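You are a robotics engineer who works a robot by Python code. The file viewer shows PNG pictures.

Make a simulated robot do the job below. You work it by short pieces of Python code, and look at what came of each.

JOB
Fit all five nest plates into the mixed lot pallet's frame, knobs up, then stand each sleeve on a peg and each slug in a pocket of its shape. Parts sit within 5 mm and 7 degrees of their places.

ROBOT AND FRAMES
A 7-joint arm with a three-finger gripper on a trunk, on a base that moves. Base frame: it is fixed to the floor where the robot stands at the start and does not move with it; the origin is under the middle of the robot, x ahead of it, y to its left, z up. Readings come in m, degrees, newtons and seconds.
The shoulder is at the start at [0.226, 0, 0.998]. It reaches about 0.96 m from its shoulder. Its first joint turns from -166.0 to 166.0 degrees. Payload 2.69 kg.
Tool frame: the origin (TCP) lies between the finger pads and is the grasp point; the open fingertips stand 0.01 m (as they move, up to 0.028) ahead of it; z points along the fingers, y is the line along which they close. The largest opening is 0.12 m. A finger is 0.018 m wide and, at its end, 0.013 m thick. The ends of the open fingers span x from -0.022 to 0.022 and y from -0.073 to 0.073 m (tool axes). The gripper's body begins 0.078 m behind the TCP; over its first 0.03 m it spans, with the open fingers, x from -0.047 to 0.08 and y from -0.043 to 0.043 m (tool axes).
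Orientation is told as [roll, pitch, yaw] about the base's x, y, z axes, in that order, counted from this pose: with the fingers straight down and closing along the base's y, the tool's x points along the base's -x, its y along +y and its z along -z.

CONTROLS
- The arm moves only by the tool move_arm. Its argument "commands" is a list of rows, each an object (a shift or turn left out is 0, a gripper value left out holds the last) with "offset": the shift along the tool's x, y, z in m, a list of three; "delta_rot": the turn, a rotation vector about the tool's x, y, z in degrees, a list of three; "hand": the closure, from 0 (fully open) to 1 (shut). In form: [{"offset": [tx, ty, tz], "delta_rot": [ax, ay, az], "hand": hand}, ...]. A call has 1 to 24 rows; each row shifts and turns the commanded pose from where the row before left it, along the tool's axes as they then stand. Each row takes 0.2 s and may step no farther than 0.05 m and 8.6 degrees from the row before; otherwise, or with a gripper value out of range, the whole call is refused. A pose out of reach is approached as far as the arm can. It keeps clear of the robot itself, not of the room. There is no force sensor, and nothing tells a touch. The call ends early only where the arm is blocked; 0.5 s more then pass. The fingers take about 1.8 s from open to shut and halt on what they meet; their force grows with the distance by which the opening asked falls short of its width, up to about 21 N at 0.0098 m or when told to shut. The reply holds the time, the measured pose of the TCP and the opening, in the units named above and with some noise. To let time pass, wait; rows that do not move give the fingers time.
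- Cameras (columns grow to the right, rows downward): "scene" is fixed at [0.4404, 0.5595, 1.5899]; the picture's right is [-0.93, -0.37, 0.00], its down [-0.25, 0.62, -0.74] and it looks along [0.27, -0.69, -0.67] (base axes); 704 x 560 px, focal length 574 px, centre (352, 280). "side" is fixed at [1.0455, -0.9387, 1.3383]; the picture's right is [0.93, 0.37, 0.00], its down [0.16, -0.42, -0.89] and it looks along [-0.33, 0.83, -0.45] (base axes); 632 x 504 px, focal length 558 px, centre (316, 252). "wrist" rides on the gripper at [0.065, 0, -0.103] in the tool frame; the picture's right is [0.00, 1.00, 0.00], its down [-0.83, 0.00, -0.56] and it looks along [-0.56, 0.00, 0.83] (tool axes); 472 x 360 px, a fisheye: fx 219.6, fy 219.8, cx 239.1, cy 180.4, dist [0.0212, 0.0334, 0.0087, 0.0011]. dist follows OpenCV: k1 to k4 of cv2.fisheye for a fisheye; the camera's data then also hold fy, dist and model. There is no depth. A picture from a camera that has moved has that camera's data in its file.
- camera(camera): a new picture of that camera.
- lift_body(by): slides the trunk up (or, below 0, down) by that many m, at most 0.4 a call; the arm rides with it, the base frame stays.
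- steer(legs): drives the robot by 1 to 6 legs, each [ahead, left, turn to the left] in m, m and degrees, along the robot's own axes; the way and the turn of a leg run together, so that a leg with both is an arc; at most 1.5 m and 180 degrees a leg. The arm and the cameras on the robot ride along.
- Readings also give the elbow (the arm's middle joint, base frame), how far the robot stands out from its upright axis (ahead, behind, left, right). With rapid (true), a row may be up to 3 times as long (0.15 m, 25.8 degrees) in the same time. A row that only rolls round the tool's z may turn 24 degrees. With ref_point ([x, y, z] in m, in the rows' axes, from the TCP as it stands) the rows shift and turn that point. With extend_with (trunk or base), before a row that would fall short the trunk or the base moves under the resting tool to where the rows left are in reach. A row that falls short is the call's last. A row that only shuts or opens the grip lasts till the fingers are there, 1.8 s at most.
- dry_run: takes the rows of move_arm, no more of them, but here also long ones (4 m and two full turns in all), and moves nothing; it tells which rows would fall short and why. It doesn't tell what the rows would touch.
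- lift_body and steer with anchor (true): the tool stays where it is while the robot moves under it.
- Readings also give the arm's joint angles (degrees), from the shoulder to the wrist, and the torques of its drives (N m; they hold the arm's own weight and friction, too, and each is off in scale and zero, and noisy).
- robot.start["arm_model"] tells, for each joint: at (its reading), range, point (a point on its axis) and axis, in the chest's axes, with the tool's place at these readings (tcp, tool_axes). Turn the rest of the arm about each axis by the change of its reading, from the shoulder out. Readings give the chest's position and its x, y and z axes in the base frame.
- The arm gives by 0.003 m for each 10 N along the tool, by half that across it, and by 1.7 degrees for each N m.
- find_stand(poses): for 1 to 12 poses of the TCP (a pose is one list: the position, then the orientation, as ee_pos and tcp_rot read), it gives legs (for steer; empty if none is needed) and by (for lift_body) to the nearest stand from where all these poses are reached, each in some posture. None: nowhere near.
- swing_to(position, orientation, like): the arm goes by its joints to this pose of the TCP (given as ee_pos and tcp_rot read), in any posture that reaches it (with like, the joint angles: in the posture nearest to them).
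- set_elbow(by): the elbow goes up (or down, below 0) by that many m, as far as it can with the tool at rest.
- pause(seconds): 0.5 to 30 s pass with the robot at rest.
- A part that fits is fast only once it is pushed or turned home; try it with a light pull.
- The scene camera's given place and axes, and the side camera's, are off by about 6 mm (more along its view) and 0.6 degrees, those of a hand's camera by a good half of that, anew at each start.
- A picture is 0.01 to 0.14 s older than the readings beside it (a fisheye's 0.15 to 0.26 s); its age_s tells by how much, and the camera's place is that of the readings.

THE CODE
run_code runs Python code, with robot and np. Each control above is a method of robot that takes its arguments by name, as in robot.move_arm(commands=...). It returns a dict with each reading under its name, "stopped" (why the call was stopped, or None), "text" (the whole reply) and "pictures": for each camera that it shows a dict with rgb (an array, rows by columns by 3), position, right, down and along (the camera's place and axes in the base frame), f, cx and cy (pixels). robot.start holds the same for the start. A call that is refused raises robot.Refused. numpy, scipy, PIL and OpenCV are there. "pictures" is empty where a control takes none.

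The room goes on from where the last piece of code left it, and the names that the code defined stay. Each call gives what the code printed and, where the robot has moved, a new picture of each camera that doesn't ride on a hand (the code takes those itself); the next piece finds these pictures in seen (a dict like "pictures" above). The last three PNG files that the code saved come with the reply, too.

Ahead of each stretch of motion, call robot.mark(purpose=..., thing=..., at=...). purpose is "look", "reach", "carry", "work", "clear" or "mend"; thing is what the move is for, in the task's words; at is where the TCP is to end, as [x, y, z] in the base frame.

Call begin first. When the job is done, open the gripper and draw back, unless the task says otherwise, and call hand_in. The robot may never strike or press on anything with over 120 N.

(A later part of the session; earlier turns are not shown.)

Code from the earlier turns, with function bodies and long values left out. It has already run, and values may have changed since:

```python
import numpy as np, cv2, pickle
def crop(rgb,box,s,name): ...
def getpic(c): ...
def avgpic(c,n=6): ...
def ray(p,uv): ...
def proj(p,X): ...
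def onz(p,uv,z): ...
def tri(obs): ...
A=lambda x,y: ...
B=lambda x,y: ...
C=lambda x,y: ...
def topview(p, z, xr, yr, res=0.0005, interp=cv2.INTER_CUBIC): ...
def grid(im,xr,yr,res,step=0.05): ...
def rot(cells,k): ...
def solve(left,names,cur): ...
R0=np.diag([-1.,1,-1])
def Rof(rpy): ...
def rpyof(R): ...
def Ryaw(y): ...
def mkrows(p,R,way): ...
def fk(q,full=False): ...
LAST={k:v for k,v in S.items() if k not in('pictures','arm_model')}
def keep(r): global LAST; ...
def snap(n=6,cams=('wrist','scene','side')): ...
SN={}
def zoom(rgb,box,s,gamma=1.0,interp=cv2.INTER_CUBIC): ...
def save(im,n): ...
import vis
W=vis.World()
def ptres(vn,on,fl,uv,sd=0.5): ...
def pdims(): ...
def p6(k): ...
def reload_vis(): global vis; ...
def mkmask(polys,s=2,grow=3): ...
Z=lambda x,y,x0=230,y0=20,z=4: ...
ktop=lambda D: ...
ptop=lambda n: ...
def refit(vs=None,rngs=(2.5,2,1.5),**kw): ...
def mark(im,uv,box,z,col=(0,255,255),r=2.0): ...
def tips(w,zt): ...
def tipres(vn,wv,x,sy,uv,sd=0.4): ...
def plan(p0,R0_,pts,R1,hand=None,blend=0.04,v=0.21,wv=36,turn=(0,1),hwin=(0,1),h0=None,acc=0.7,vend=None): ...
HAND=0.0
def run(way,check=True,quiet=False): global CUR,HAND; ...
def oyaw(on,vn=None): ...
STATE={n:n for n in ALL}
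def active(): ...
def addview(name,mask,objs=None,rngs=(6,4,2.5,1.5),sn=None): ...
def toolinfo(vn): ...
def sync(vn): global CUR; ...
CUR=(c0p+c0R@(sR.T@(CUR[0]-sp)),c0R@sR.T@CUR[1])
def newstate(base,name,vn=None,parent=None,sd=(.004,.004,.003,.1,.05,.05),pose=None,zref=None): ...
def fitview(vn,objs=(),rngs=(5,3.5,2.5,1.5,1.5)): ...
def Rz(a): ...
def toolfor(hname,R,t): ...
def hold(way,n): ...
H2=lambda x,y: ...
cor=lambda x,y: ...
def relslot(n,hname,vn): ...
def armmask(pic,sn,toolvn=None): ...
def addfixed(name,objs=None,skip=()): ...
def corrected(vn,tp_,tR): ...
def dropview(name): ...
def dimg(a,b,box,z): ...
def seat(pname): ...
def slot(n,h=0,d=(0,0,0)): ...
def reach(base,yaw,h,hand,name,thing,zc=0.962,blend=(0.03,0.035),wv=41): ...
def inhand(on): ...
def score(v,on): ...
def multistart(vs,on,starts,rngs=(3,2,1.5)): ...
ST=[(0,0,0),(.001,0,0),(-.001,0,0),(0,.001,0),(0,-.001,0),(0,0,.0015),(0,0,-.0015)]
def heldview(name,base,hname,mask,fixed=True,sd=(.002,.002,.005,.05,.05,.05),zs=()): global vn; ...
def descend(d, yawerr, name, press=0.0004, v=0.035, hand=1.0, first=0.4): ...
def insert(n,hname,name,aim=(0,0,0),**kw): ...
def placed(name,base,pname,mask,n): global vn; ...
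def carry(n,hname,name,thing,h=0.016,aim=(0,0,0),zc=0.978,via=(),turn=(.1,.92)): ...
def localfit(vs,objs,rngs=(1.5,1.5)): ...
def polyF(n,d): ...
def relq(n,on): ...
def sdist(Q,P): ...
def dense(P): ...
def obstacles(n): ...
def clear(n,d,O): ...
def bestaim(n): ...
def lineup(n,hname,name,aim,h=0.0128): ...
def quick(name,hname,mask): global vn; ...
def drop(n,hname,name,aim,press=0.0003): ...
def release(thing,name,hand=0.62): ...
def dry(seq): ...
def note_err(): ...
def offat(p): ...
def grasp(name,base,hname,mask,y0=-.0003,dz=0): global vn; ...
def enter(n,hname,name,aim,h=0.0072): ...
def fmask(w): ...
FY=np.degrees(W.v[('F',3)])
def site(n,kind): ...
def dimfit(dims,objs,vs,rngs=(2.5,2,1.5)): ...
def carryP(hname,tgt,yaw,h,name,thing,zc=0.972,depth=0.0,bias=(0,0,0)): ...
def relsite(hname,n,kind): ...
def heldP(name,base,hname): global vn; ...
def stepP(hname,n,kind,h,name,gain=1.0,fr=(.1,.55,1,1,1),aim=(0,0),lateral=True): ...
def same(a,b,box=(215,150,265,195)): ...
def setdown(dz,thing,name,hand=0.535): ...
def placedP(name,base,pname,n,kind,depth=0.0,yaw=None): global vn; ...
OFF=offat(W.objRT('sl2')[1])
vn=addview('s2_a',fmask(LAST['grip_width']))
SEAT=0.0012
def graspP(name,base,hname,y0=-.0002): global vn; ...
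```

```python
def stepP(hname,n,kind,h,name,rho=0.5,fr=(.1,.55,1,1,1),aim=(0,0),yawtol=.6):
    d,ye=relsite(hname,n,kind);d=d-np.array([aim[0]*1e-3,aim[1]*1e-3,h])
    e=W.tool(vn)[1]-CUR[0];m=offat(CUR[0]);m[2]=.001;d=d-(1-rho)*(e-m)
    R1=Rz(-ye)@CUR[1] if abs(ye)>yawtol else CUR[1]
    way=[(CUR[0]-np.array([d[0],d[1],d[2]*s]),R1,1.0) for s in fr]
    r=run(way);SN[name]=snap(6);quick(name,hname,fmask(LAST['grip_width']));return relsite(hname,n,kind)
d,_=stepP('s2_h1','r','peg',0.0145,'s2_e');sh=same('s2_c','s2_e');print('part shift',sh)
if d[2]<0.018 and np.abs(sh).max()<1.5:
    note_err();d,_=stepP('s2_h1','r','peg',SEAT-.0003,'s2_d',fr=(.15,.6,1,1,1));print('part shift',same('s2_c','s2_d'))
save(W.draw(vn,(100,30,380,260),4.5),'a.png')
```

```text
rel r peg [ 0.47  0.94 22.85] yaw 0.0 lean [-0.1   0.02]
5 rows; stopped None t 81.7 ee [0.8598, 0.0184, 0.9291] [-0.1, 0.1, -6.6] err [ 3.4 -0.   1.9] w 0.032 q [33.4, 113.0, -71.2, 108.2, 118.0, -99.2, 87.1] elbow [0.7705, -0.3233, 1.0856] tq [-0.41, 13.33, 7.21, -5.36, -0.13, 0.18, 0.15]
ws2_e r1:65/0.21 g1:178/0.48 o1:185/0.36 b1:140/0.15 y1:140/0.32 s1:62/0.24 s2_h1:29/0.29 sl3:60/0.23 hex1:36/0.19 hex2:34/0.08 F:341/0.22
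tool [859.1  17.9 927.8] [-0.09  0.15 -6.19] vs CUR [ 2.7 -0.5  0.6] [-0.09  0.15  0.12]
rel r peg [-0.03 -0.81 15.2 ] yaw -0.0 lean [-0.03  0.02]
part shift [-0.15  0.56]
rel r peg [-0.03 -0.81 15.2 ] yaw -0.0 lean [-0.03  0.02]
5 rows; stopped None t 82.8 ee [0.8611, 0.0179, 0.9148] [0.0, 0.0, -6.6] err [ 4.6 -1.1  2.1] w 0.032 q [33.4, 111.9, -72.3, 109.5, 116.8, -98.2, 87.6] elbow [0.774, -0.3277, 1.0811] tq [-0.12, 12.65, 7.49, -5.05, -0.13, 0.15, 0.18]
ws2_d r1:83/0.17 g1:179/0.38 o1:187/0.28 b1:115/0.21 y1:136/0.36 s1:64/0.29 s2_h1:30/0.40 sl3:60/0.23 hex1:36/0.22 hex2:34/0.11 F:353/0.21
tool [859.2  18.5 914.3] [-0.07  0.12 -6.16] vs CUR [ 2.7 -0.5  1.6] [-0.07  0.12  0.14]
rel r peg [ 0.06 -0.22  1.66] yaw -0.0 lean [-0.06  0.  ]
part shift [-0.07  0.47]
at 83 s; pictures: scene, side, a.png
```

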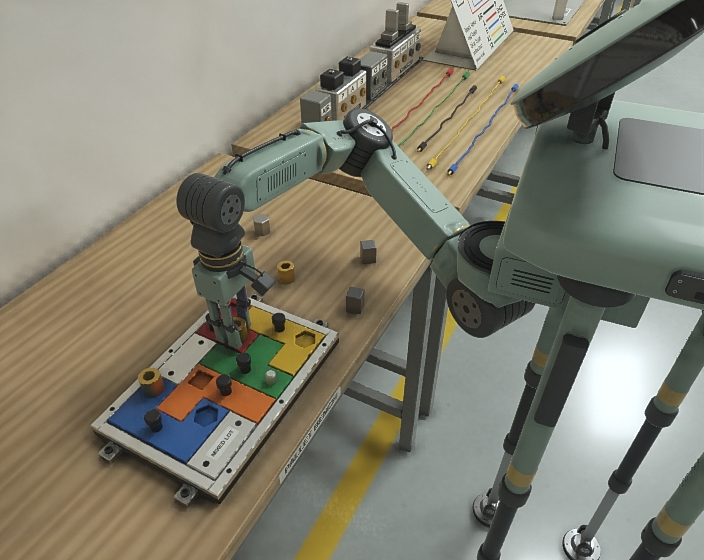

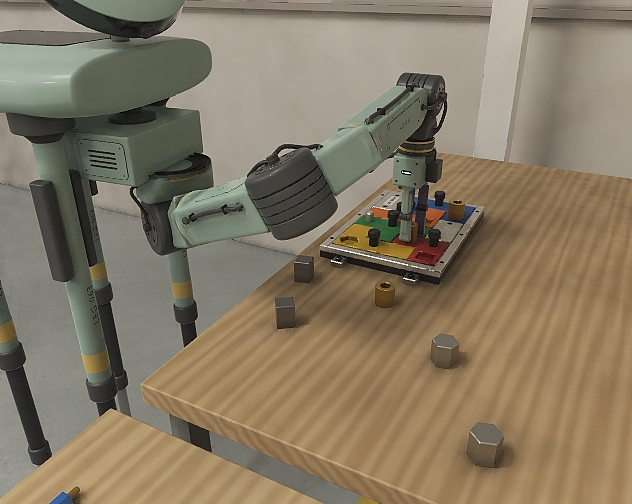

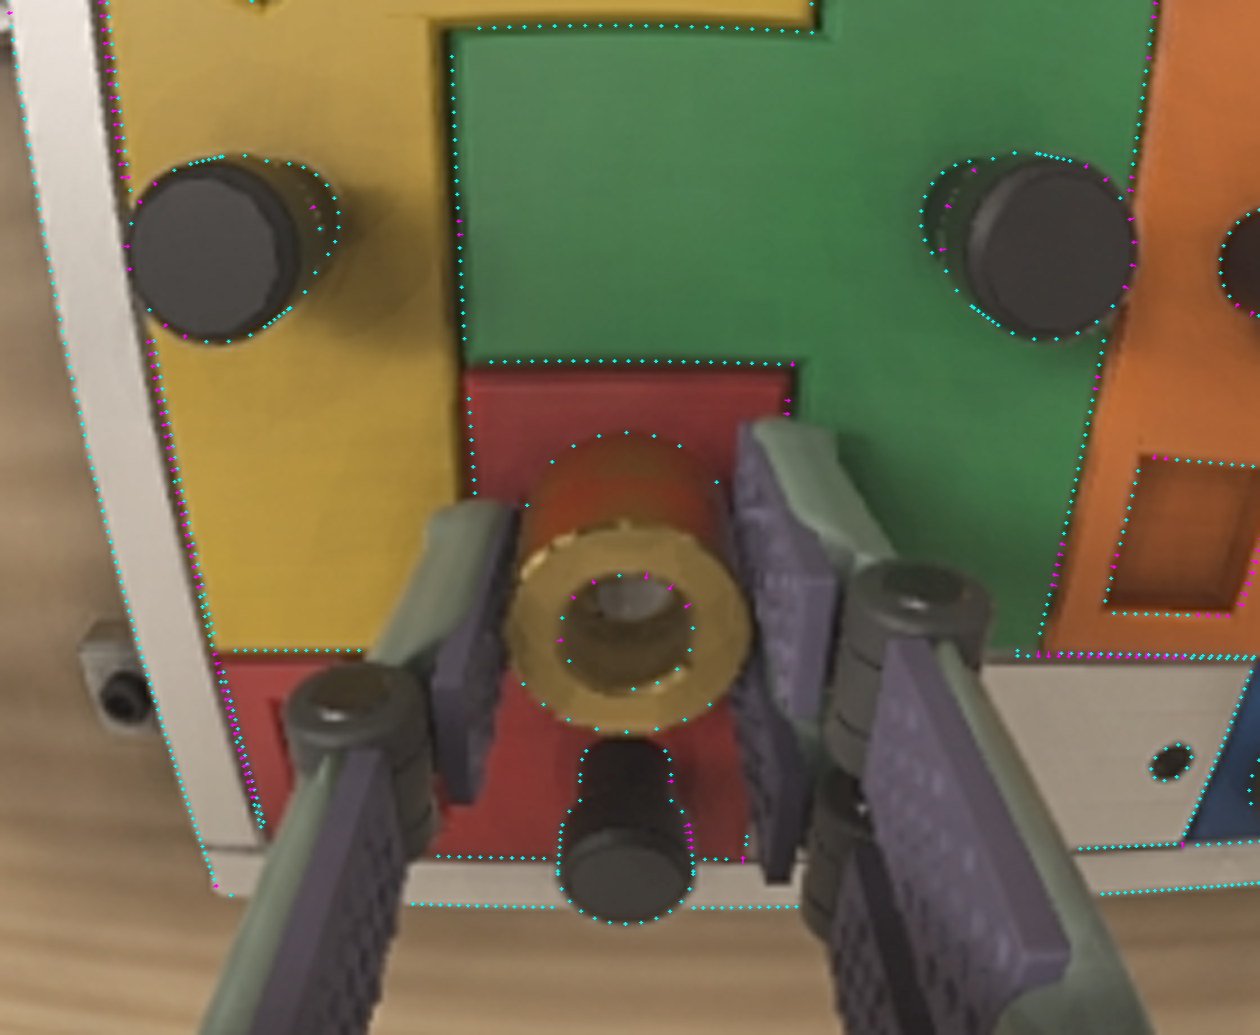

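```python
release('sleeve','s2_o',0.535)
for v in('s2_e','s2_d'): dropview(v)
placedP('s2_o','sl2','s2','r','peg',depth=-SEAT)
save(W.draw(vn,(100,30,380,260),3.5),'b.png')
assert abs(W.objRT('s2')[1][2]-site('r','peg')[1][2]-SEAT)<.0015
OFF=offat(W.objRT('sl3')[1]);print(OFF)
r=reach('sl3',FY,0.038,0.535,'s3_a','sleeve',zc=0.965,blend=(0.026,0.04))
vn=addview('s3_a',fmask(LAST['grip_width']));W.stats([vn]);toolinfo(vn);inhand('sl3');note_err()
save(W.draw(vn,(0,0,472,290),3),'a.png')
```

```text
1 rows; stopped None t 83.6 ee [0.8599, 0.0184, 0.9139] [0.0, 0.0, -6.6] err [ 3.4 -0.6  1.2] w 0.055 q [33.5, 111.9, -72.2, 109.5, 116.8, -98.2, 87.4] elbow [0.773, -0.3277, 1.0833] tq [0.05, 12.77, 7.22, -5.19, -0.09, 0.12, 0.13]
ws2_o r1:141/0.35 g1:167/0.45 o1:176/0.21 b1:115/0.18 y1:124/0.36 s1:64/0.30 sl3:60/0.19 hex1:36/0.19 hex2:34/0.07 F:324/0.21 s2:64/0.28
rel r peg [ 0.05 -0.02  1.77] yaw 0.0 lean [ 0.48 -0.1 ]
[ 0.00159194 -0.00069506  0.00104837]
11 rows; stopped None t 85.9 ee [0.8647, -0.1719, 0.8863] [0.0, 0.0, -6.6] err [ 1.  -0.1  1. ] w 0.055 q [62.0, 103.4, -67.8, 119.0, 113.0, -102.1, 68.2] elbow [0.6709, -0.4621, 1.0342] tq [0.15, 12.03, 6.78, -3.34, -0.23, 0.13, 0.14]
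ws3_a r1:104/0.17 y1:55/0.11 s2:4/0.52 sl3:66/0.23 hex1:7/0.11 hex2:10/0.08 sq1:15/0.19 F:137/0.18
tool [ 864.3 -171.   886.1] [-0.09  0.06 -6.26] vs CUR [0.5 0.9 0.8] [-0.09  0.06  0.05]
sl3 under hand [  1.26  -1.39 -37.75] [ 0.08 -0.07  6.26]
at 86 s; pictures: scene, side, b.png, a.png
```

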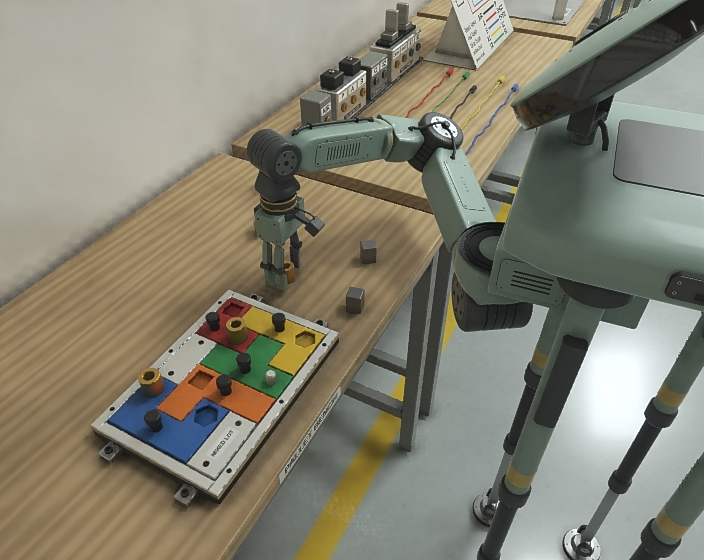

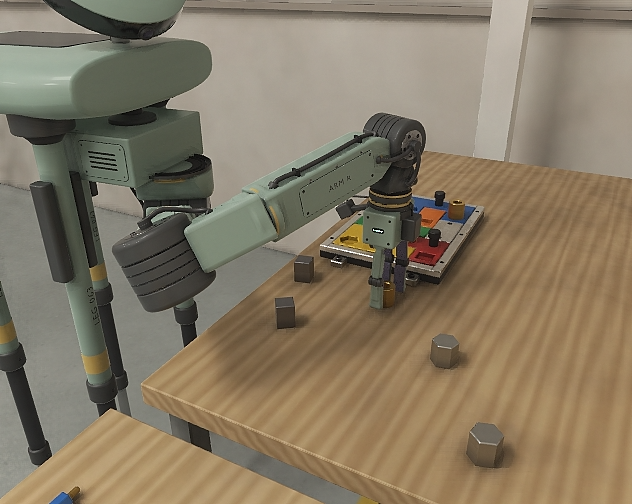

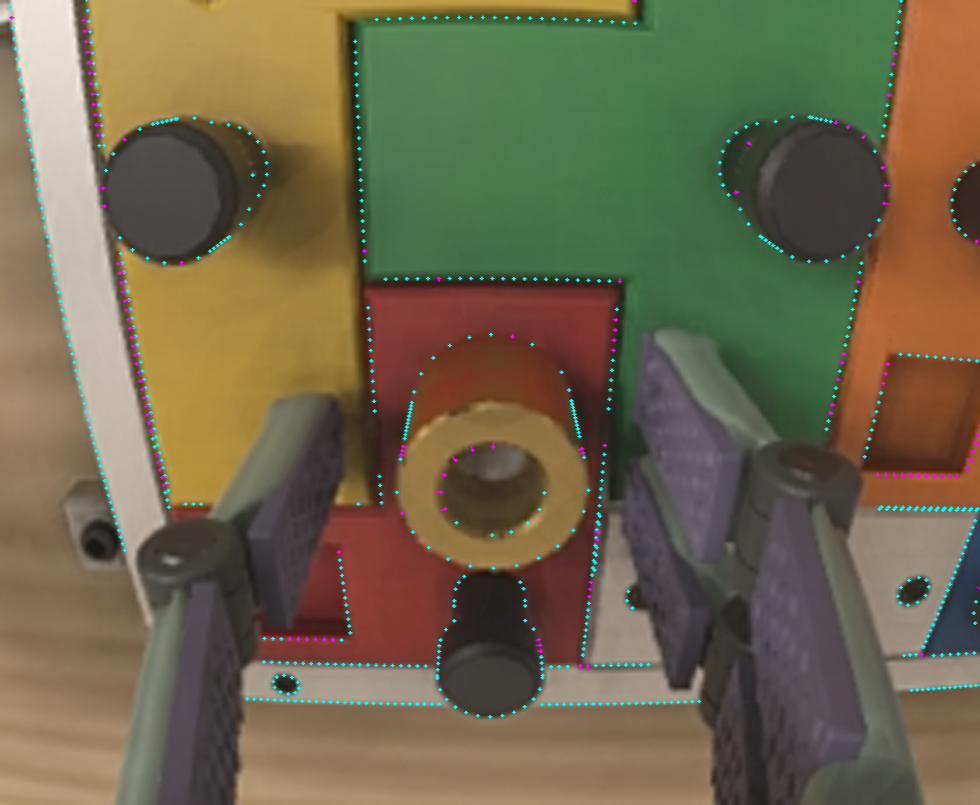

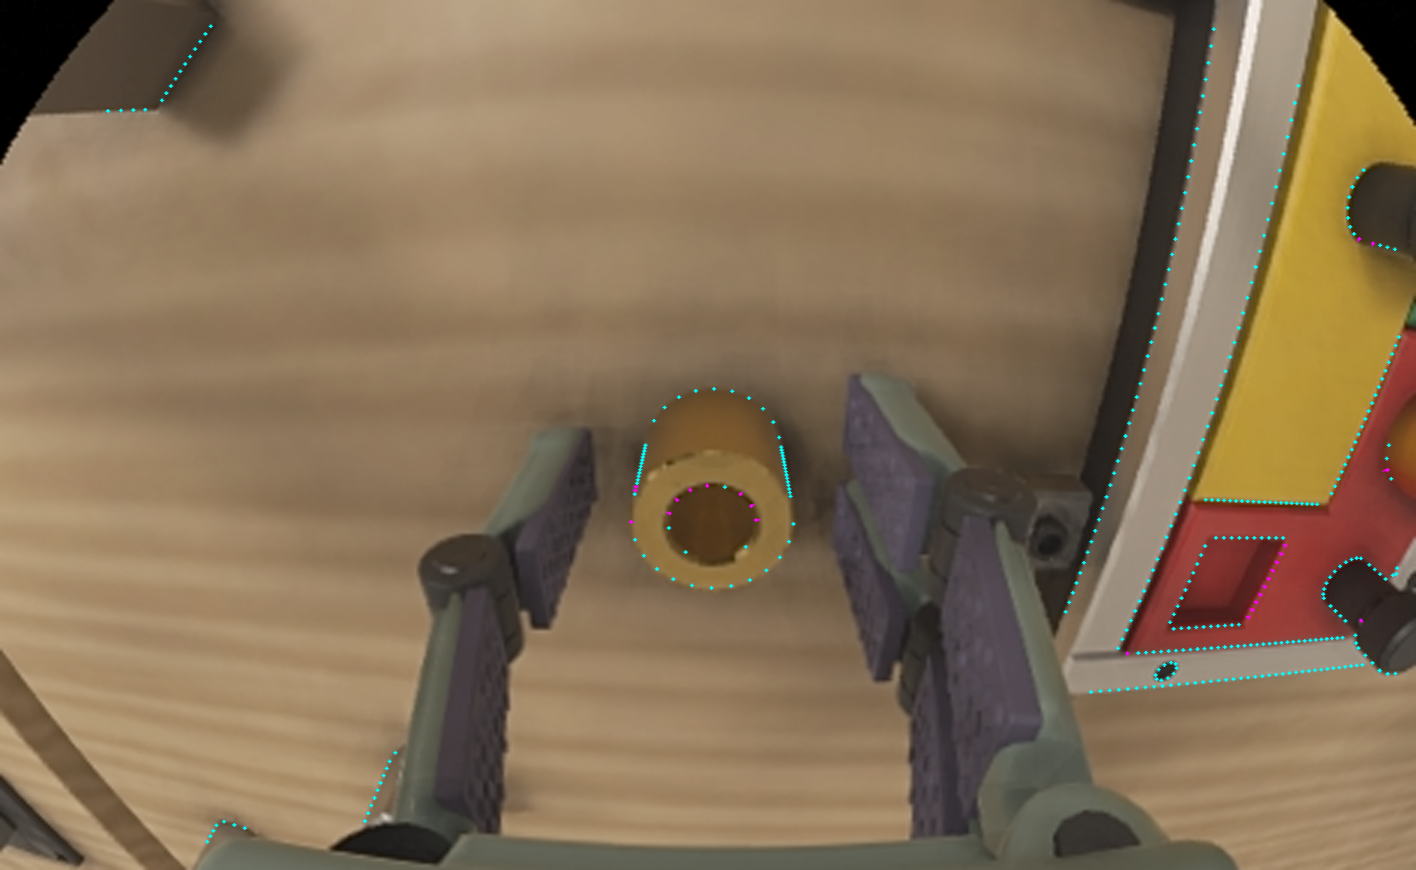

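```python
graspP('s3_g','sl3','s3_h0');save(W.draw(vn,(170,100,310,240),5),'b.png')
assert 0.030<LAST['grip_width']<0.034
carryP('s3_h0',site('g','peg')[1],FY,0.0255,'s3_c','sleeve')
heldP('s3_c','sl3','s3_h1');note_err();relsite('s3_h1','g','peg')
save(W.draw(vn,(100,30,380,260),4.5),'a.png')
```

```text
2 rows; stopped None t 87.1 ee [0.8646, -0.1721, 0.8861] [0.0, 0.0, -6.6] err [ 0.9 -0.3  0.8] w 0.032 q [62.0, 103.4, -67.8, 119.0, 112.9, -102.1, 68.2] elbow [0.671, -0.4642, 1.0343] tq [-0.62, 12.22, 7.17, -3.66, -0.02, 0.33, 0.09]
ws3_g r1:102/0.17 y1:54/0.12 s2:5/0.58 hex1:7/0.07 hex2:16/0.15 sq1:15/0.15 F:146/0.20 s3_h0:28/0.28
in hand [  1.    -0.23 -37.64   6.26   0.09  -0.11]
14 rows; stopped None t 90.0 ee [0.7629, 0.0815, 0.9391] [0.0, 0.0, -6.6] err [3.2 1.9 1.8] w 0.032 q [23.8, 114.8, -66.5, 115.1, 122.7, -98.6, 105.2] elbow [0.7841, -0.2711, 1.1022] tq [-0.76, 11.32, 7.11, -6.71, -0.1, 0.07, 0.09]
ws3_c r1:40/0.15 g1:112/0.21 o1:43/0.41 b1:102/0.26 y1:139/0.16 s2:28/0.41 s3_h1:32/0.44 hex1:30/0.14 hex2:36/0.15 sq2:37/0.29 F:596/0.21
scene_s3_c r1:6/0.27 g1:29/0.08 o1:120/0.22 b1:118/0.32 s1:53/0.17 s3_h1:6/0.17 F:410/0.09
side_s3_c r1:81/0.24 g1:59/0.20 o1:64/0.22 b1:62/0.17 y1:100/0.16 s1:49/0.15 s2:51/0.24 s3_h1:8/0.45 F:331/0.09
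tool [762.5  81.1 938.4] [ 0.01  0.2  -6.26] vs CUR [2.8 1.6 1. ] [0.01 0.2  0.05]
in hand before [  1.    -0.23 -37.64   6.26   0.09  -0.11] now [  1.13  -0.19 -37.38   6.26   0.25  -0.11]
rel g peg [ 0.05  1.51 25.95] yaw 0.0 lean [ 0.06 -0.27]
at 90 s; pictures: scene, side, b.png, a.png
```

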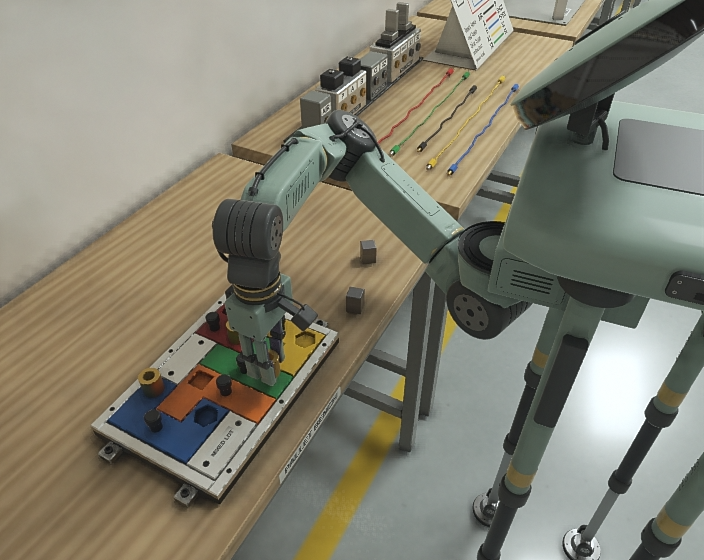

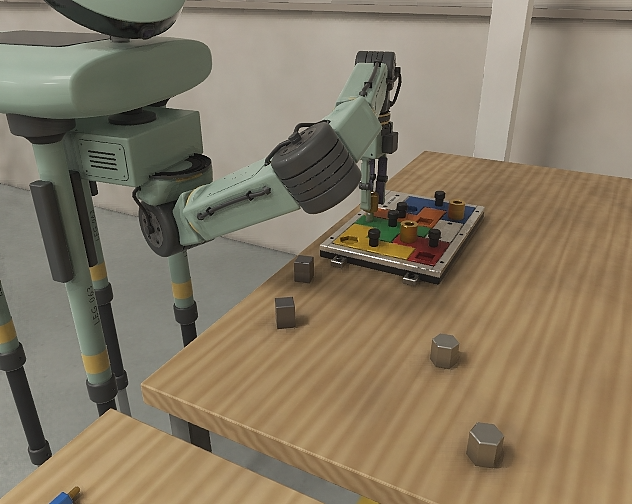

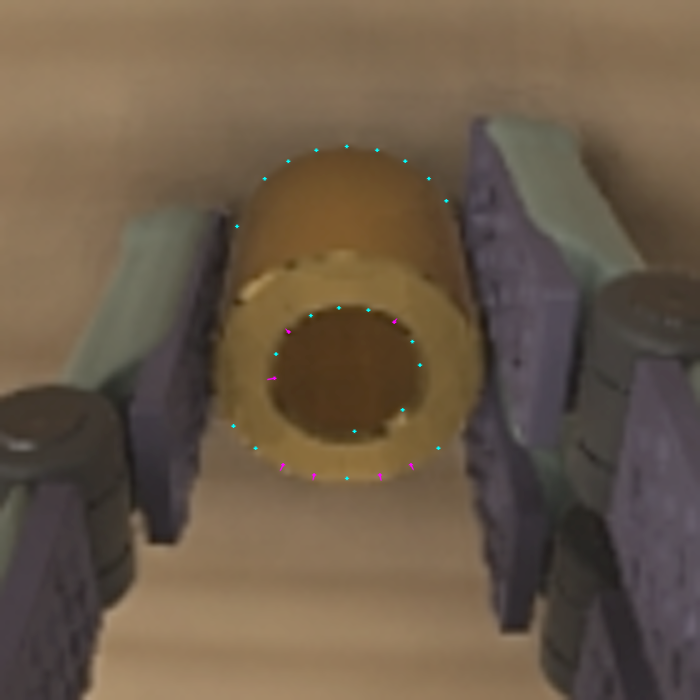

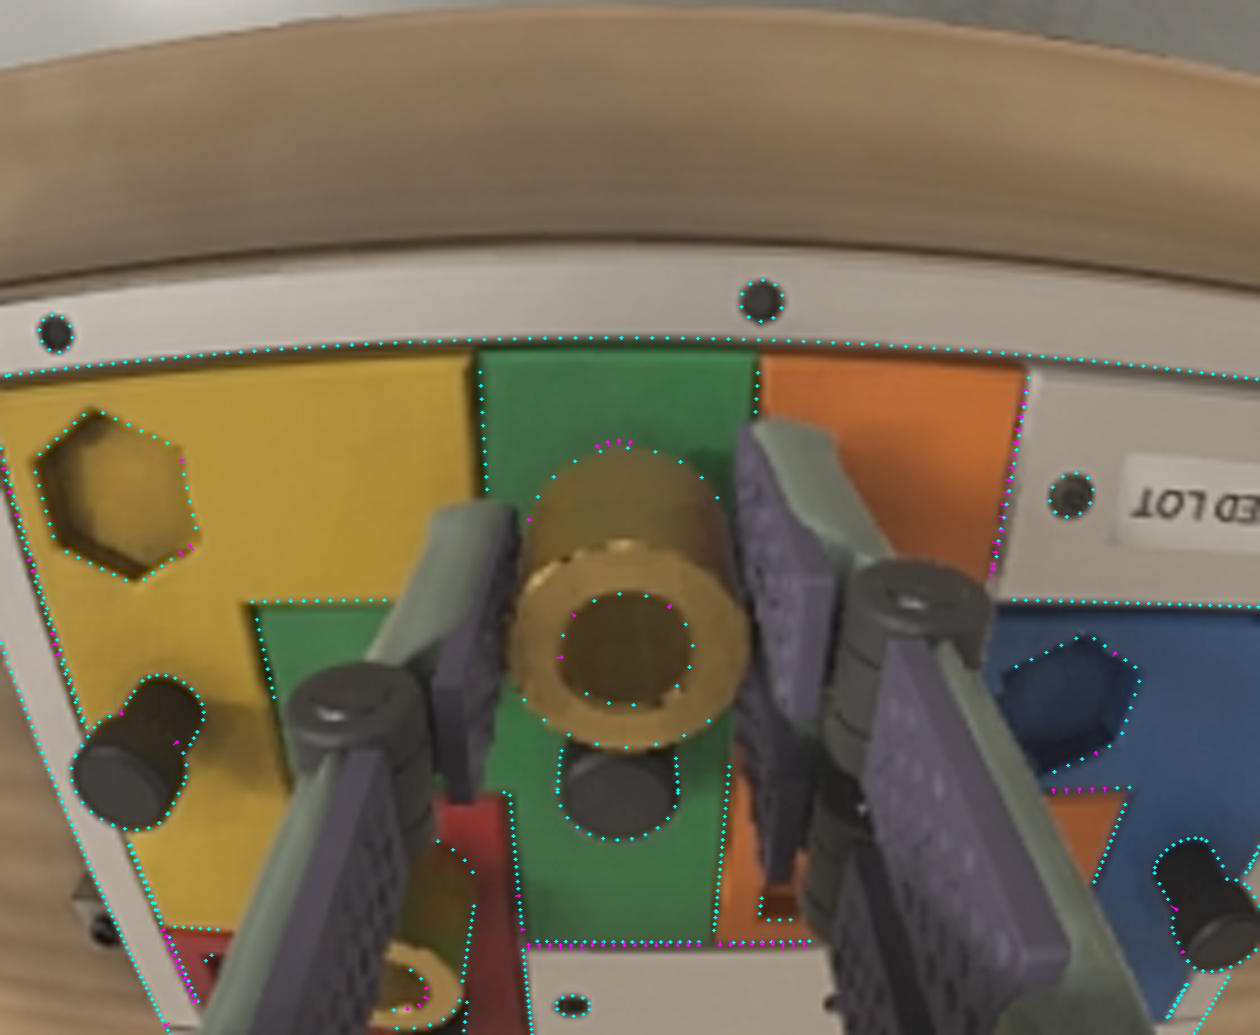

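```python
d,_=stepP('s3_h1','g','peg',0.0145,'s3_e');sh=same('s3_c','s3_e');print('part shift',sh)
if d[2]<0.018 and np.abs(sh).max()<1.5:
    note_err();d,_=stepP('s3_h1','g','peg',SEAT,'s3_d',fr=(.15,.6,1,1,1));print('part shift',same('s3_c','s3_d'))
save(W.draw(vn,(100,30,380,260),4.5),'a.png')
```

```text
rel g peg [ 0.05  1.51 25.95] yaw 0.0 lean [ 0.06 -0.27]
5 rows; stopped None t 91.1 ee [0.7634, 0.0791, 0.927] [-0.1, 0.0, -6.6] err [3.7 0.5 1.1] w 0.032 q [24.1, 113.9, -67.5, 116.5, 121.6, -97.7, 105.4] elbow [0.7855, -0.273, 1.0974] tq [-0.06, 10.77, 7.66, -5.62, -0.16, 0.21, 0.12]
ws3_e r1:24/0.18 g1:123/0.26 o1:54/0.34 b1:103/0.25 y1:141/0.18 s2:31/0.48 s3_h1:32/0.37 hex1:29/0.12 hex2:36/0.11 sq2:27/0.23 F:571/0.23
tool [763.1  79.3 926.5] [-0.16  0.15 -6.22] vs CUR [3.4 0.6 0.6] [-0.16  0.15  0.09]
rel g peg [ 0.69 -0.44 14.1 ] yaw 0.0 lean [ 0.03 -0.1 ]
part shift [-0.03  0.64]
rel g peg [ 0.69 -0.44 14.1 ] yaw 0.0 lean [ 0.03 -0.1 ]
5 rows; stopped None t 92.2 ee [0.7613, 0.0787, 0.9126] [0.0, 0.0, -6.6] err [ 2.  -0.5 -0.2] w 0.032 q [24.3, 113.1, -68.4, 118.0, 120.5, -96.6, 106.0] elbow [0.7875, -0.2783, 1.0935] tq [0.15, 11.16, 7.12, -5.8, 0.26, 0.02, 0.08]
ws3_d r1:14/0.26 g1:135/0.29 o1:61/0.53 b1:99/0.24 y1:136/0.19 s2:25/0.38 s3_h1:31/0.38 hex1:27/0.13 hex2:36/0.19 sq2:20/0.26 F:593/0.21
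tool [762.2  79.  914. ] [-0.08  0.12 -6.23] vs CUR [ 3.  -0.2  1.2] [-0.08  0.12  0.07]
rel g peg [-0.17 -0.65  1.6 ] yaw -0.0 lean [-0.01 -0.17]
part shift [0.07 0.39]
at 92 s; pictures: scene, side, a.png
```

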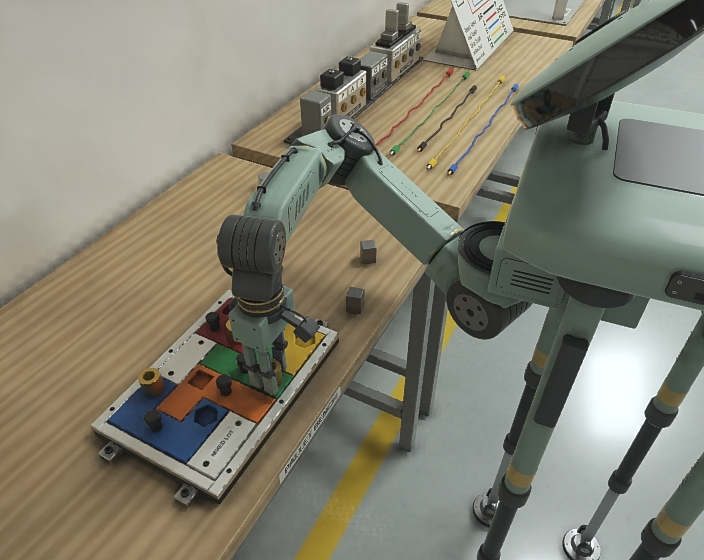

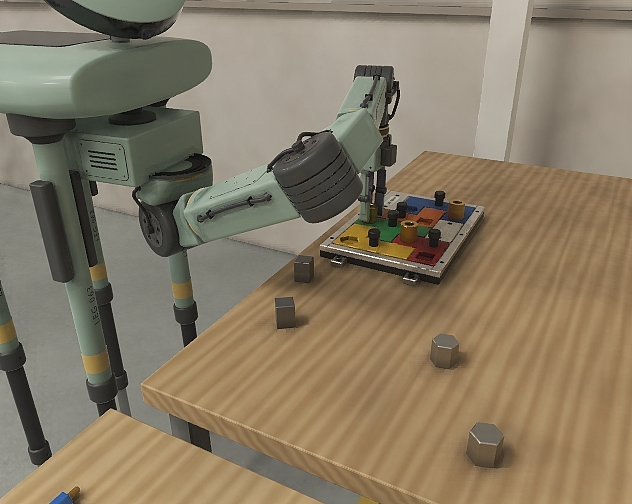

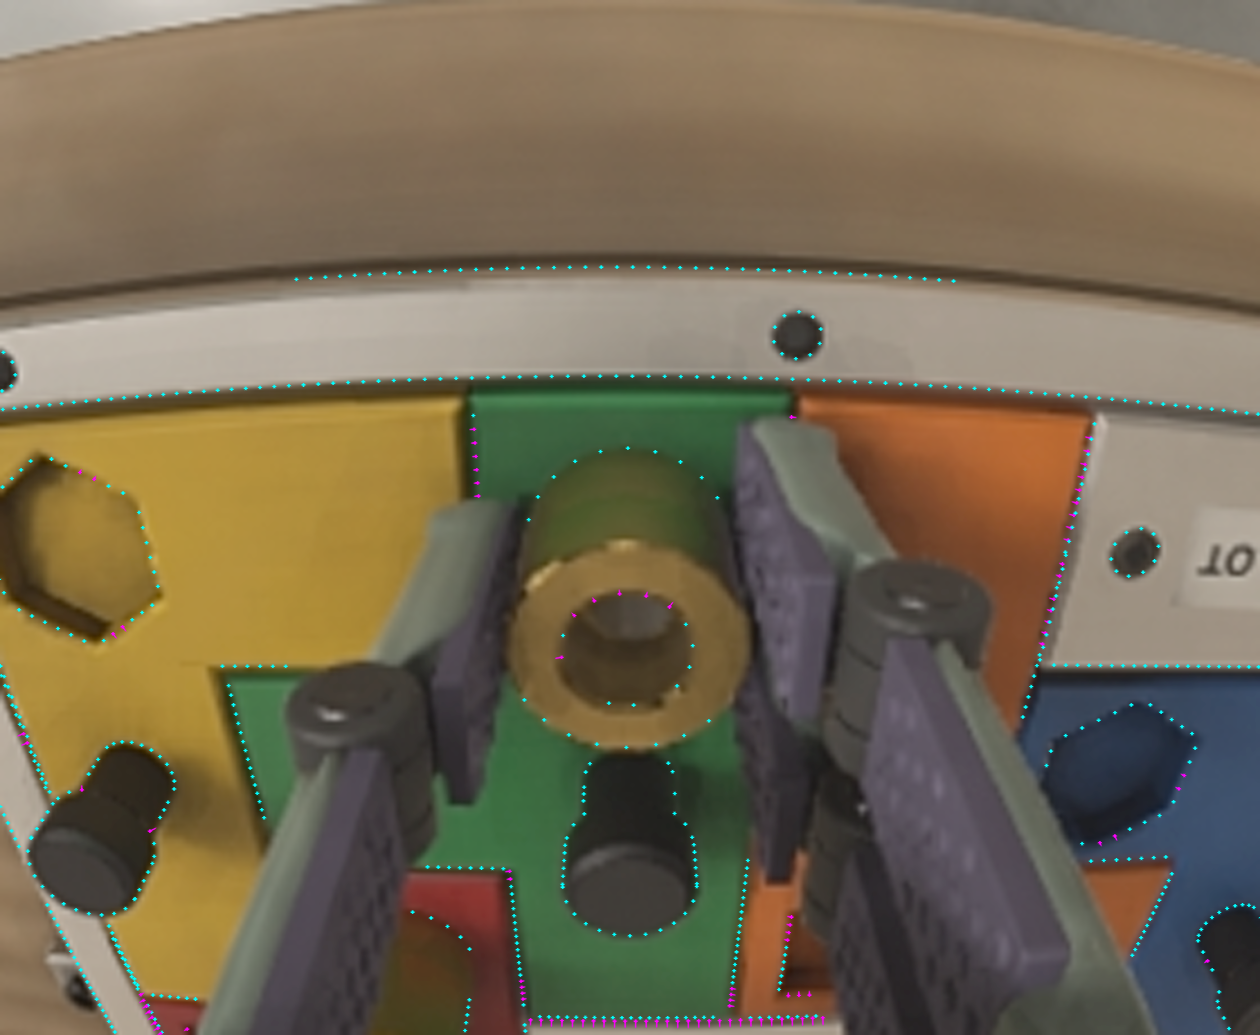

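```python
release('sleeve','s3_o',0.55)
for v in('s3_e','s3_d'): dropview(v)
placedP('s3_o','sl3','s3','g','peg',depth=-SEAT)
save(W.draw(vn,(100,30,380,260),3.5),'b.png')
assert abs(W.objRT('s3')[1][2]-site('g','peg')[1][2]-SEAT)<.0015
OFF=offat(W.objRT('sq2')[1]);print(OFF)
r=reach('sq2',oyaw('sq2'),0.042,0.55,'q2_a','square slug',zc=0.965,blend=(0.026,0.035))
vn=addview('q2_a',fmask(LAST['grip_width']));W.stats([vn]);toolinfo(vn);inhand('sq2');note_err()
save(W.draw(vn,(0,0,472,290),3),'a.png')
```

```text
1 rows; stopped None t 93.0 ee [0.7613, 0.0787, 0.9126] [0.0, 0.0, -6.6] err [ 2.  -0.5 -0.2] w 0.0544 q [24.3, 113.0, -68.4, 118.0, 120.5, -96.6, 106.0] elbow [0.7875, -0.2783, 1.0935] tq [0.08, 11.15, 6.95, -5.54, -0.09, 0.15, 0.13]
ws3_o r1:4/0.60 g1:171/0.32 o1:66/0.43 b1:82/0.25 y1:124/0.24 s2:48/0.39 hex1:28/0.11 hex2:35/0.10 sq2:19/0.31 F:585/0.19 s3:68/0.20
rel g peg [-0.51 -0.91  1.75] yaw -0.0 lean [ 0.02 -0.03]
[0.00135073 0.00056081 0.0012739 ]
12 rows; stopped None t 95.5 ee [0.7109, -0.1472, 0.8888] [0.1, 0.0, 6.3] err [ 0.4 -0.7 -0.2] w 0.0544 q [71.2, 104.3, -53.6, 142.7, 127.9, -98.7, 72.7] elbow [0.6148, -0.4852, 1.05] tq [-0.06, 8.94, 5.57, -6.56, 0.01, 0.07, 0.17]
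wq2_a g1:44/0.16 o1:24/0.20 b1:45/0.29 y1:75/0.21 s3:52/0.41 hex1:3/0.05 sq1:58/0.26 sq2:64/0.38 F:129/0.13
tool [ 711.7 -146.5  888.2] [0.16 0.13 6.45] vs CUR [ 1.2  0.  -0.8] [ 0.16  0.13 -0.21]
sq2 under hand [  0.34   0.41 -39.89] [-0.16 -0.13  0.21]
at 96 s; pictures: scene, side, b.png, a.png
```

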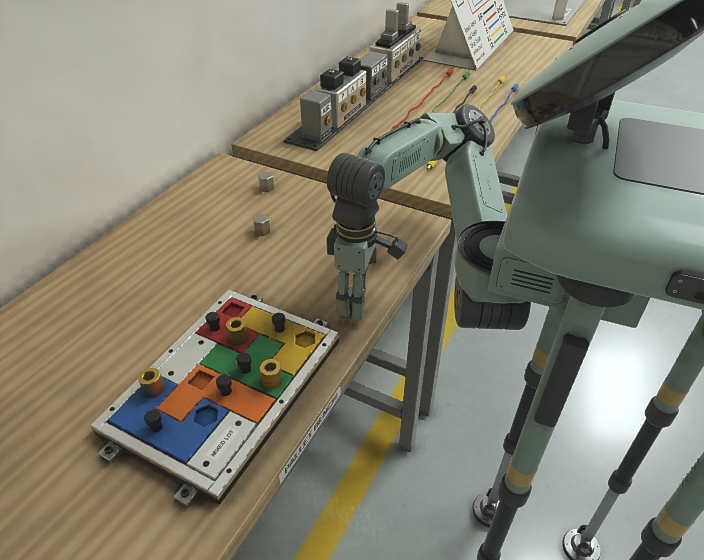

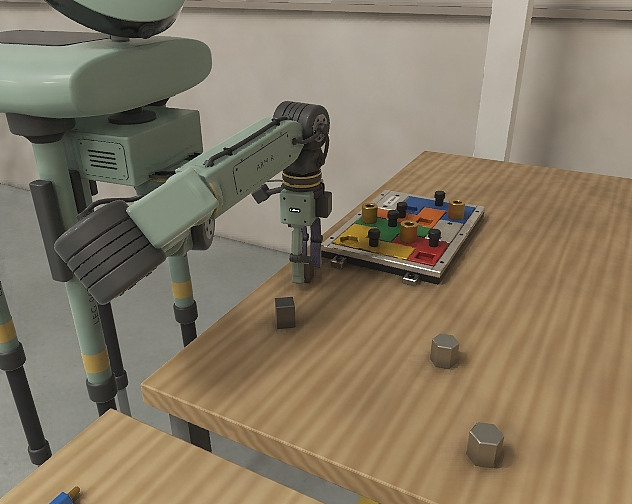

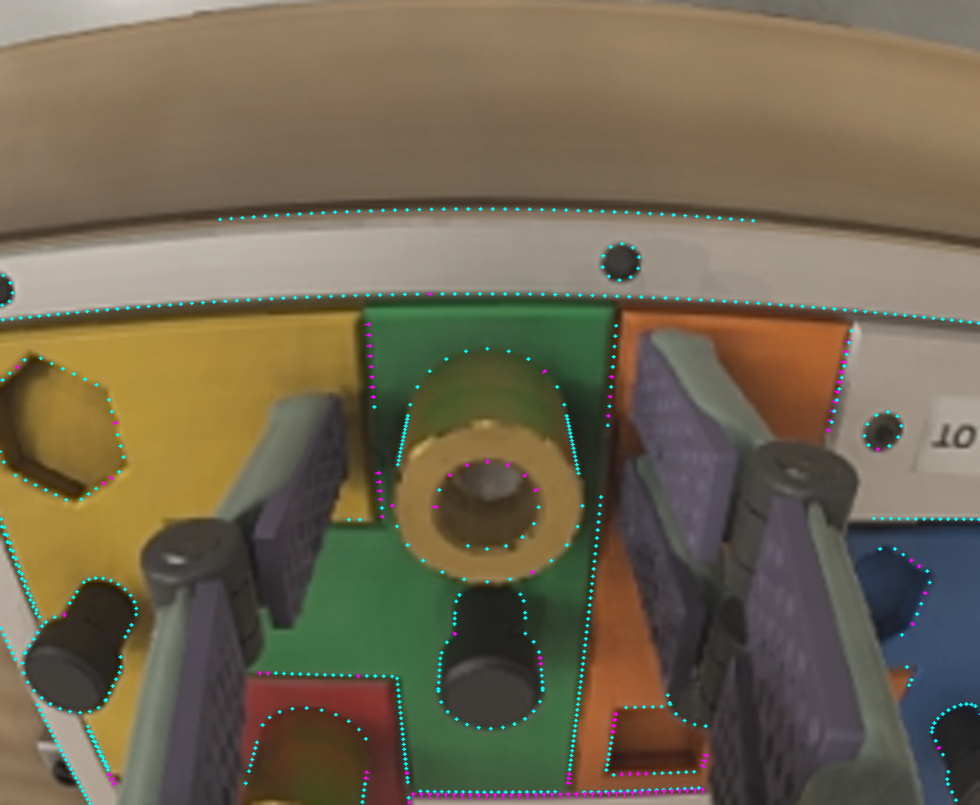

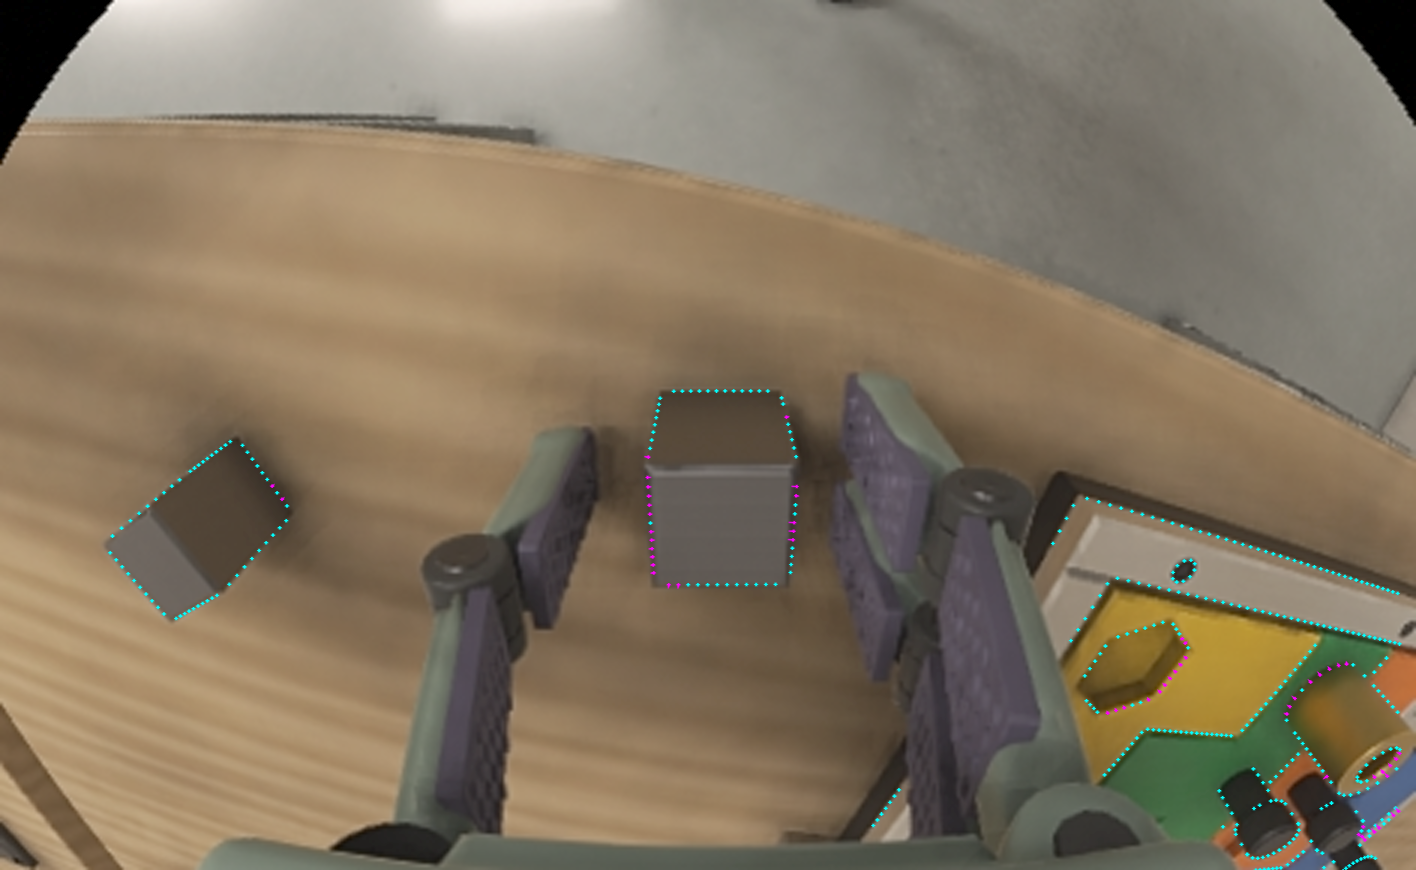

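```python
dimfit(['sqs','sqh'],['sq1','sq2'],[vn]);inhand('sq2')
def pocketfig(v,on,n,z=12,r=32):
    R,t=W.objRT(on,v);k,c=vis.pock[n];c=np.array(c)*W.v['p'];P=vis.ngon(6,W.v['hexp'],0,c) if k=='hex' else vis.ngon(4,W.v['sqp'],0,c);pic=W.pic(v)
    u=proj(pic,R@np.r_[c,W.v['tp']]+t).round().astype(int);box=(max(u[0]-r,0),max(u[1]-r,0),max(u[0]-r,0)+2*r,max(u[1]-r,0)+2*r);im=zoom(pic['rgb'],box,z,.6)
    for dz,col in((0,(255,255,255)),(.004,(0,255,0)),(.006,(0,255,255)),(.008,(255,0,255))):
        Q=np.vstack([P+(np.roll(P,-1,0)-P)*f for f in(0,.5)]);mark(im,proj(pic,np.c_[Q,np.full(len(Q),W.v['tp']-dz)]@R.T+t),box,z,col,2)
    return im
save(np.hstack([pocketfig('wg_o','y1','y',10),pocketfig('wb_o','o1','o',10)]),'c.png')
graspP('q2_g','sq2','q2_h0',y0=0);save(W.draw(vn,(170,100,310,240),6),'b.png')
```

```text
{'sqs': np.float64(27.79), 'sqh': np.float64(38.04)}
sq2 under hand [  0.4    0.31 -40.01] [-0.14 -0.14 -0.18]
2 rows; stopped None t 96.7 ee [0.7108, -0.1471, 0.8889] [0.1, 0.0, 6.3] err [ 0.3 -0.6 -0.1] w 0.0281 q [71.2, 104.3, -53.6, 142.7, 127.9, -98.7, 72.7] elbow [0.6155, -0.4863, 1.051] tq [-0.08, 9.34, 5.08, -6.09, -0.09, 0.11, 0.16]
wq2_g g1:46/0.18 o1:26/0.25 b1:45/0.29 y1:85/0.21 s3:49/0.40 hex1:3/0.02 sq1:58/0.18 F:136/0.14 q2_h0:28/0.06
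in hand [  0.4   -0.34 -39.92   0.07  -0.11  -0.11]
at 97 s; pictures: scene, side, c.png, b.png
```

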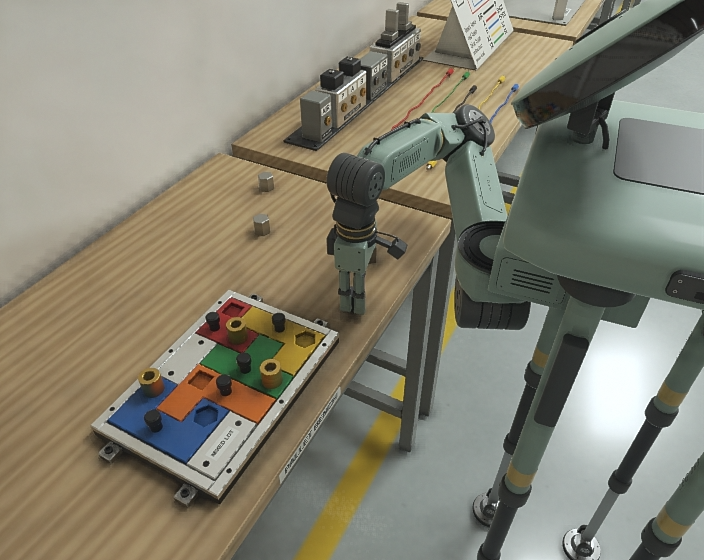

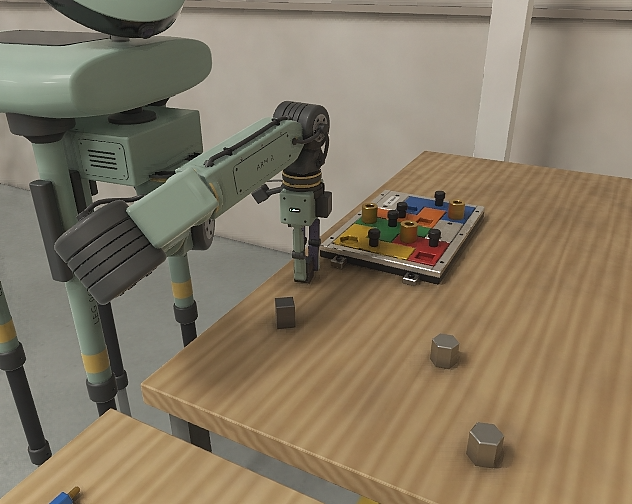

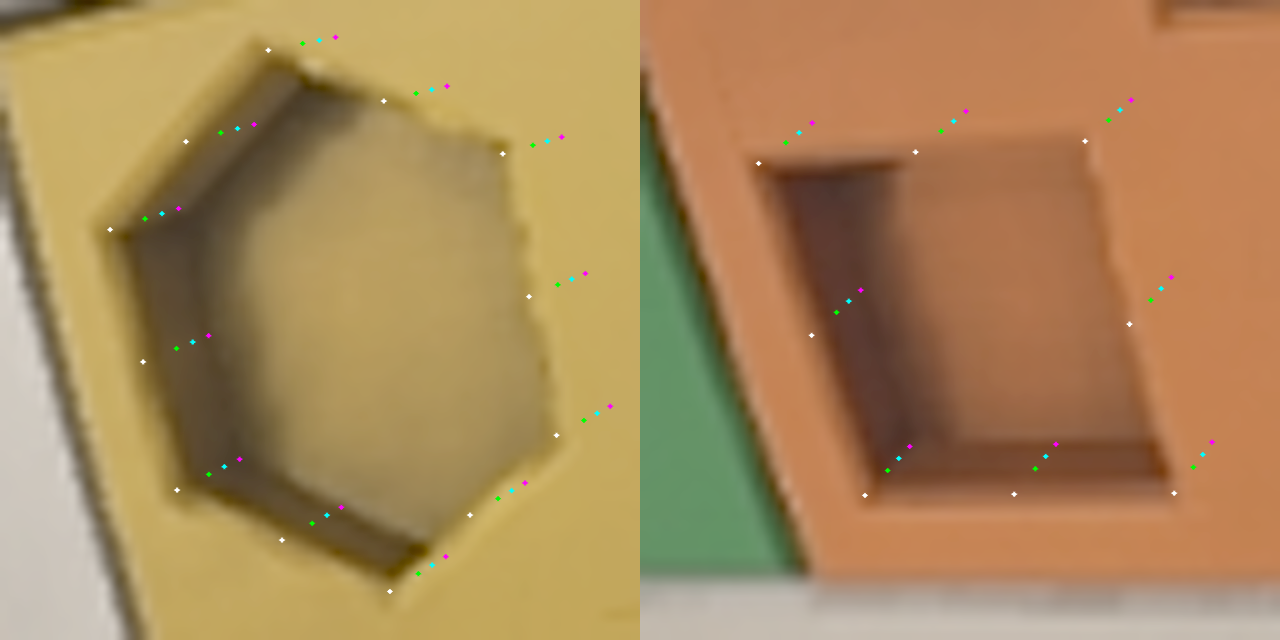

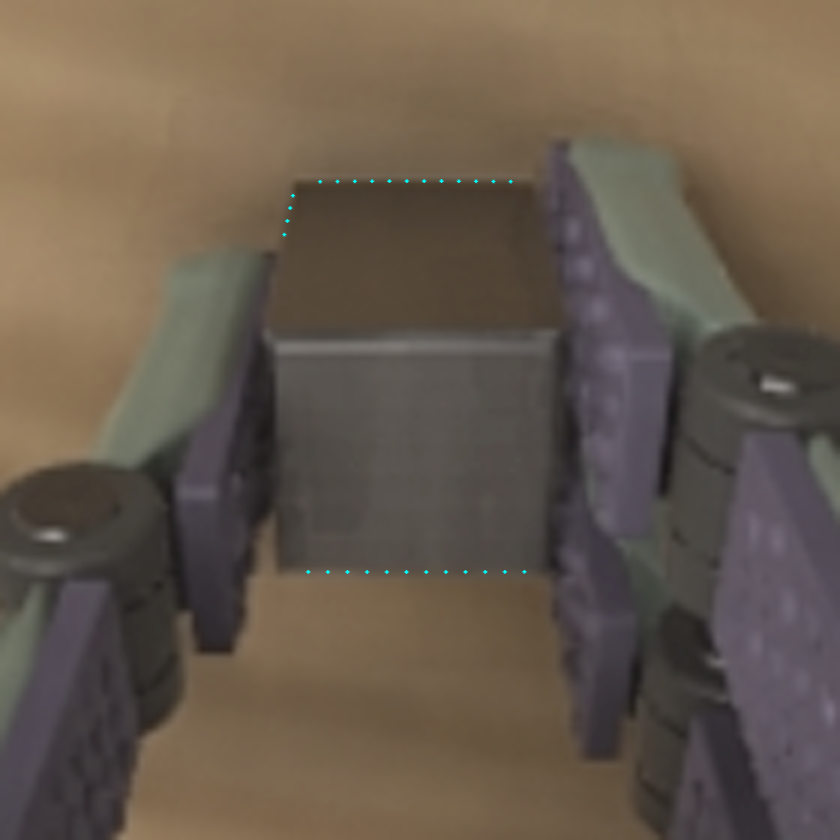

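```python
def pocketyaw(n,hname,near):
    A_=site(n,'pocket')[0];per={'sq':90,'hex':60}[W.objs[hname]['t']]
    y=np.degrees(np.arctan2(A_[1,0],A_[0,0]))-np.degrees(W.v[(hname,3)]);return y+per*round((near-y)/per)
DEPTH=0.0072
yw=pocketyaw('o','q2_h0',-6);print(yw)
carryP('q2_h0',site('o','pocket')[1],yw,0.0055,'q2_c','square slug',zc=0.975,depth=DEPTH)
heldP('q2_c','sq2','q2_h1');note_err();relsite('q2_h1','o','pocket')
save(W.draw(vn,(100,30,380,260),4.5),'a.png');save(W.draw('scene_q2_c',(160,330,260,420),9),'b.png')
```

```text
-6.5586266230291015
15 rows; stopped None t 99.8 ee [0.8703, 0.1178, 0.9208] [-0.1, 0.0, -6.6] err [ 5.1 -0.4  0.7] w 0.0281 q [16.3, 113.2, -77.4, 96.7, 114.7, -98.9, 91.1] elbow [0.8071, -0.2309, 1.0843] tq [0.06, 14.72, 7.91, -5.02, -0.03, 0.04, 0.07]
wq2_c r1:125/0.17 g1:151/0.27 o1:157/0.39 b1:208/0.17 y1:103/0.15 s2:58/0.40 s3:25/0.45 hex2:21/0.11 q2_h1:28/0.15 F:470/0.21
scene_q2_c g1:61/0.24 o1:83/0.27 b1:120/0.31 y1:100/0.18 s1:54/0.21 s3:56/0.21 q2_h1:6/0.26 F:402/0.09
side_q2_c r1:81/0.25 g1:41/0.18 o1:30/0.25 b1:22/0.29 y1:93/0.17 s1:46/0.14 s2:52/0.29 s3:7/0.48 q2_h1:11/0.18 F:264/0.10
tool [869.9 117.5 921.5] [-0.16 -0.06 -6.28] vs CUR [ 4.7 -0.7  1.4] [-0.16 -0.06  0.28]
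in hand before [  0.4   -0.34 -39.92   0.07  -0.11  -0.11] now [  0.48  -0.51 -39.88  -0.07   0.1    0.38]
rel o pocket [ 1.51 -0.99  6.49] yaw 0.14 lean [0.33 0.02]
at 100 s; pictures: scene, side, a.png, b.png
```

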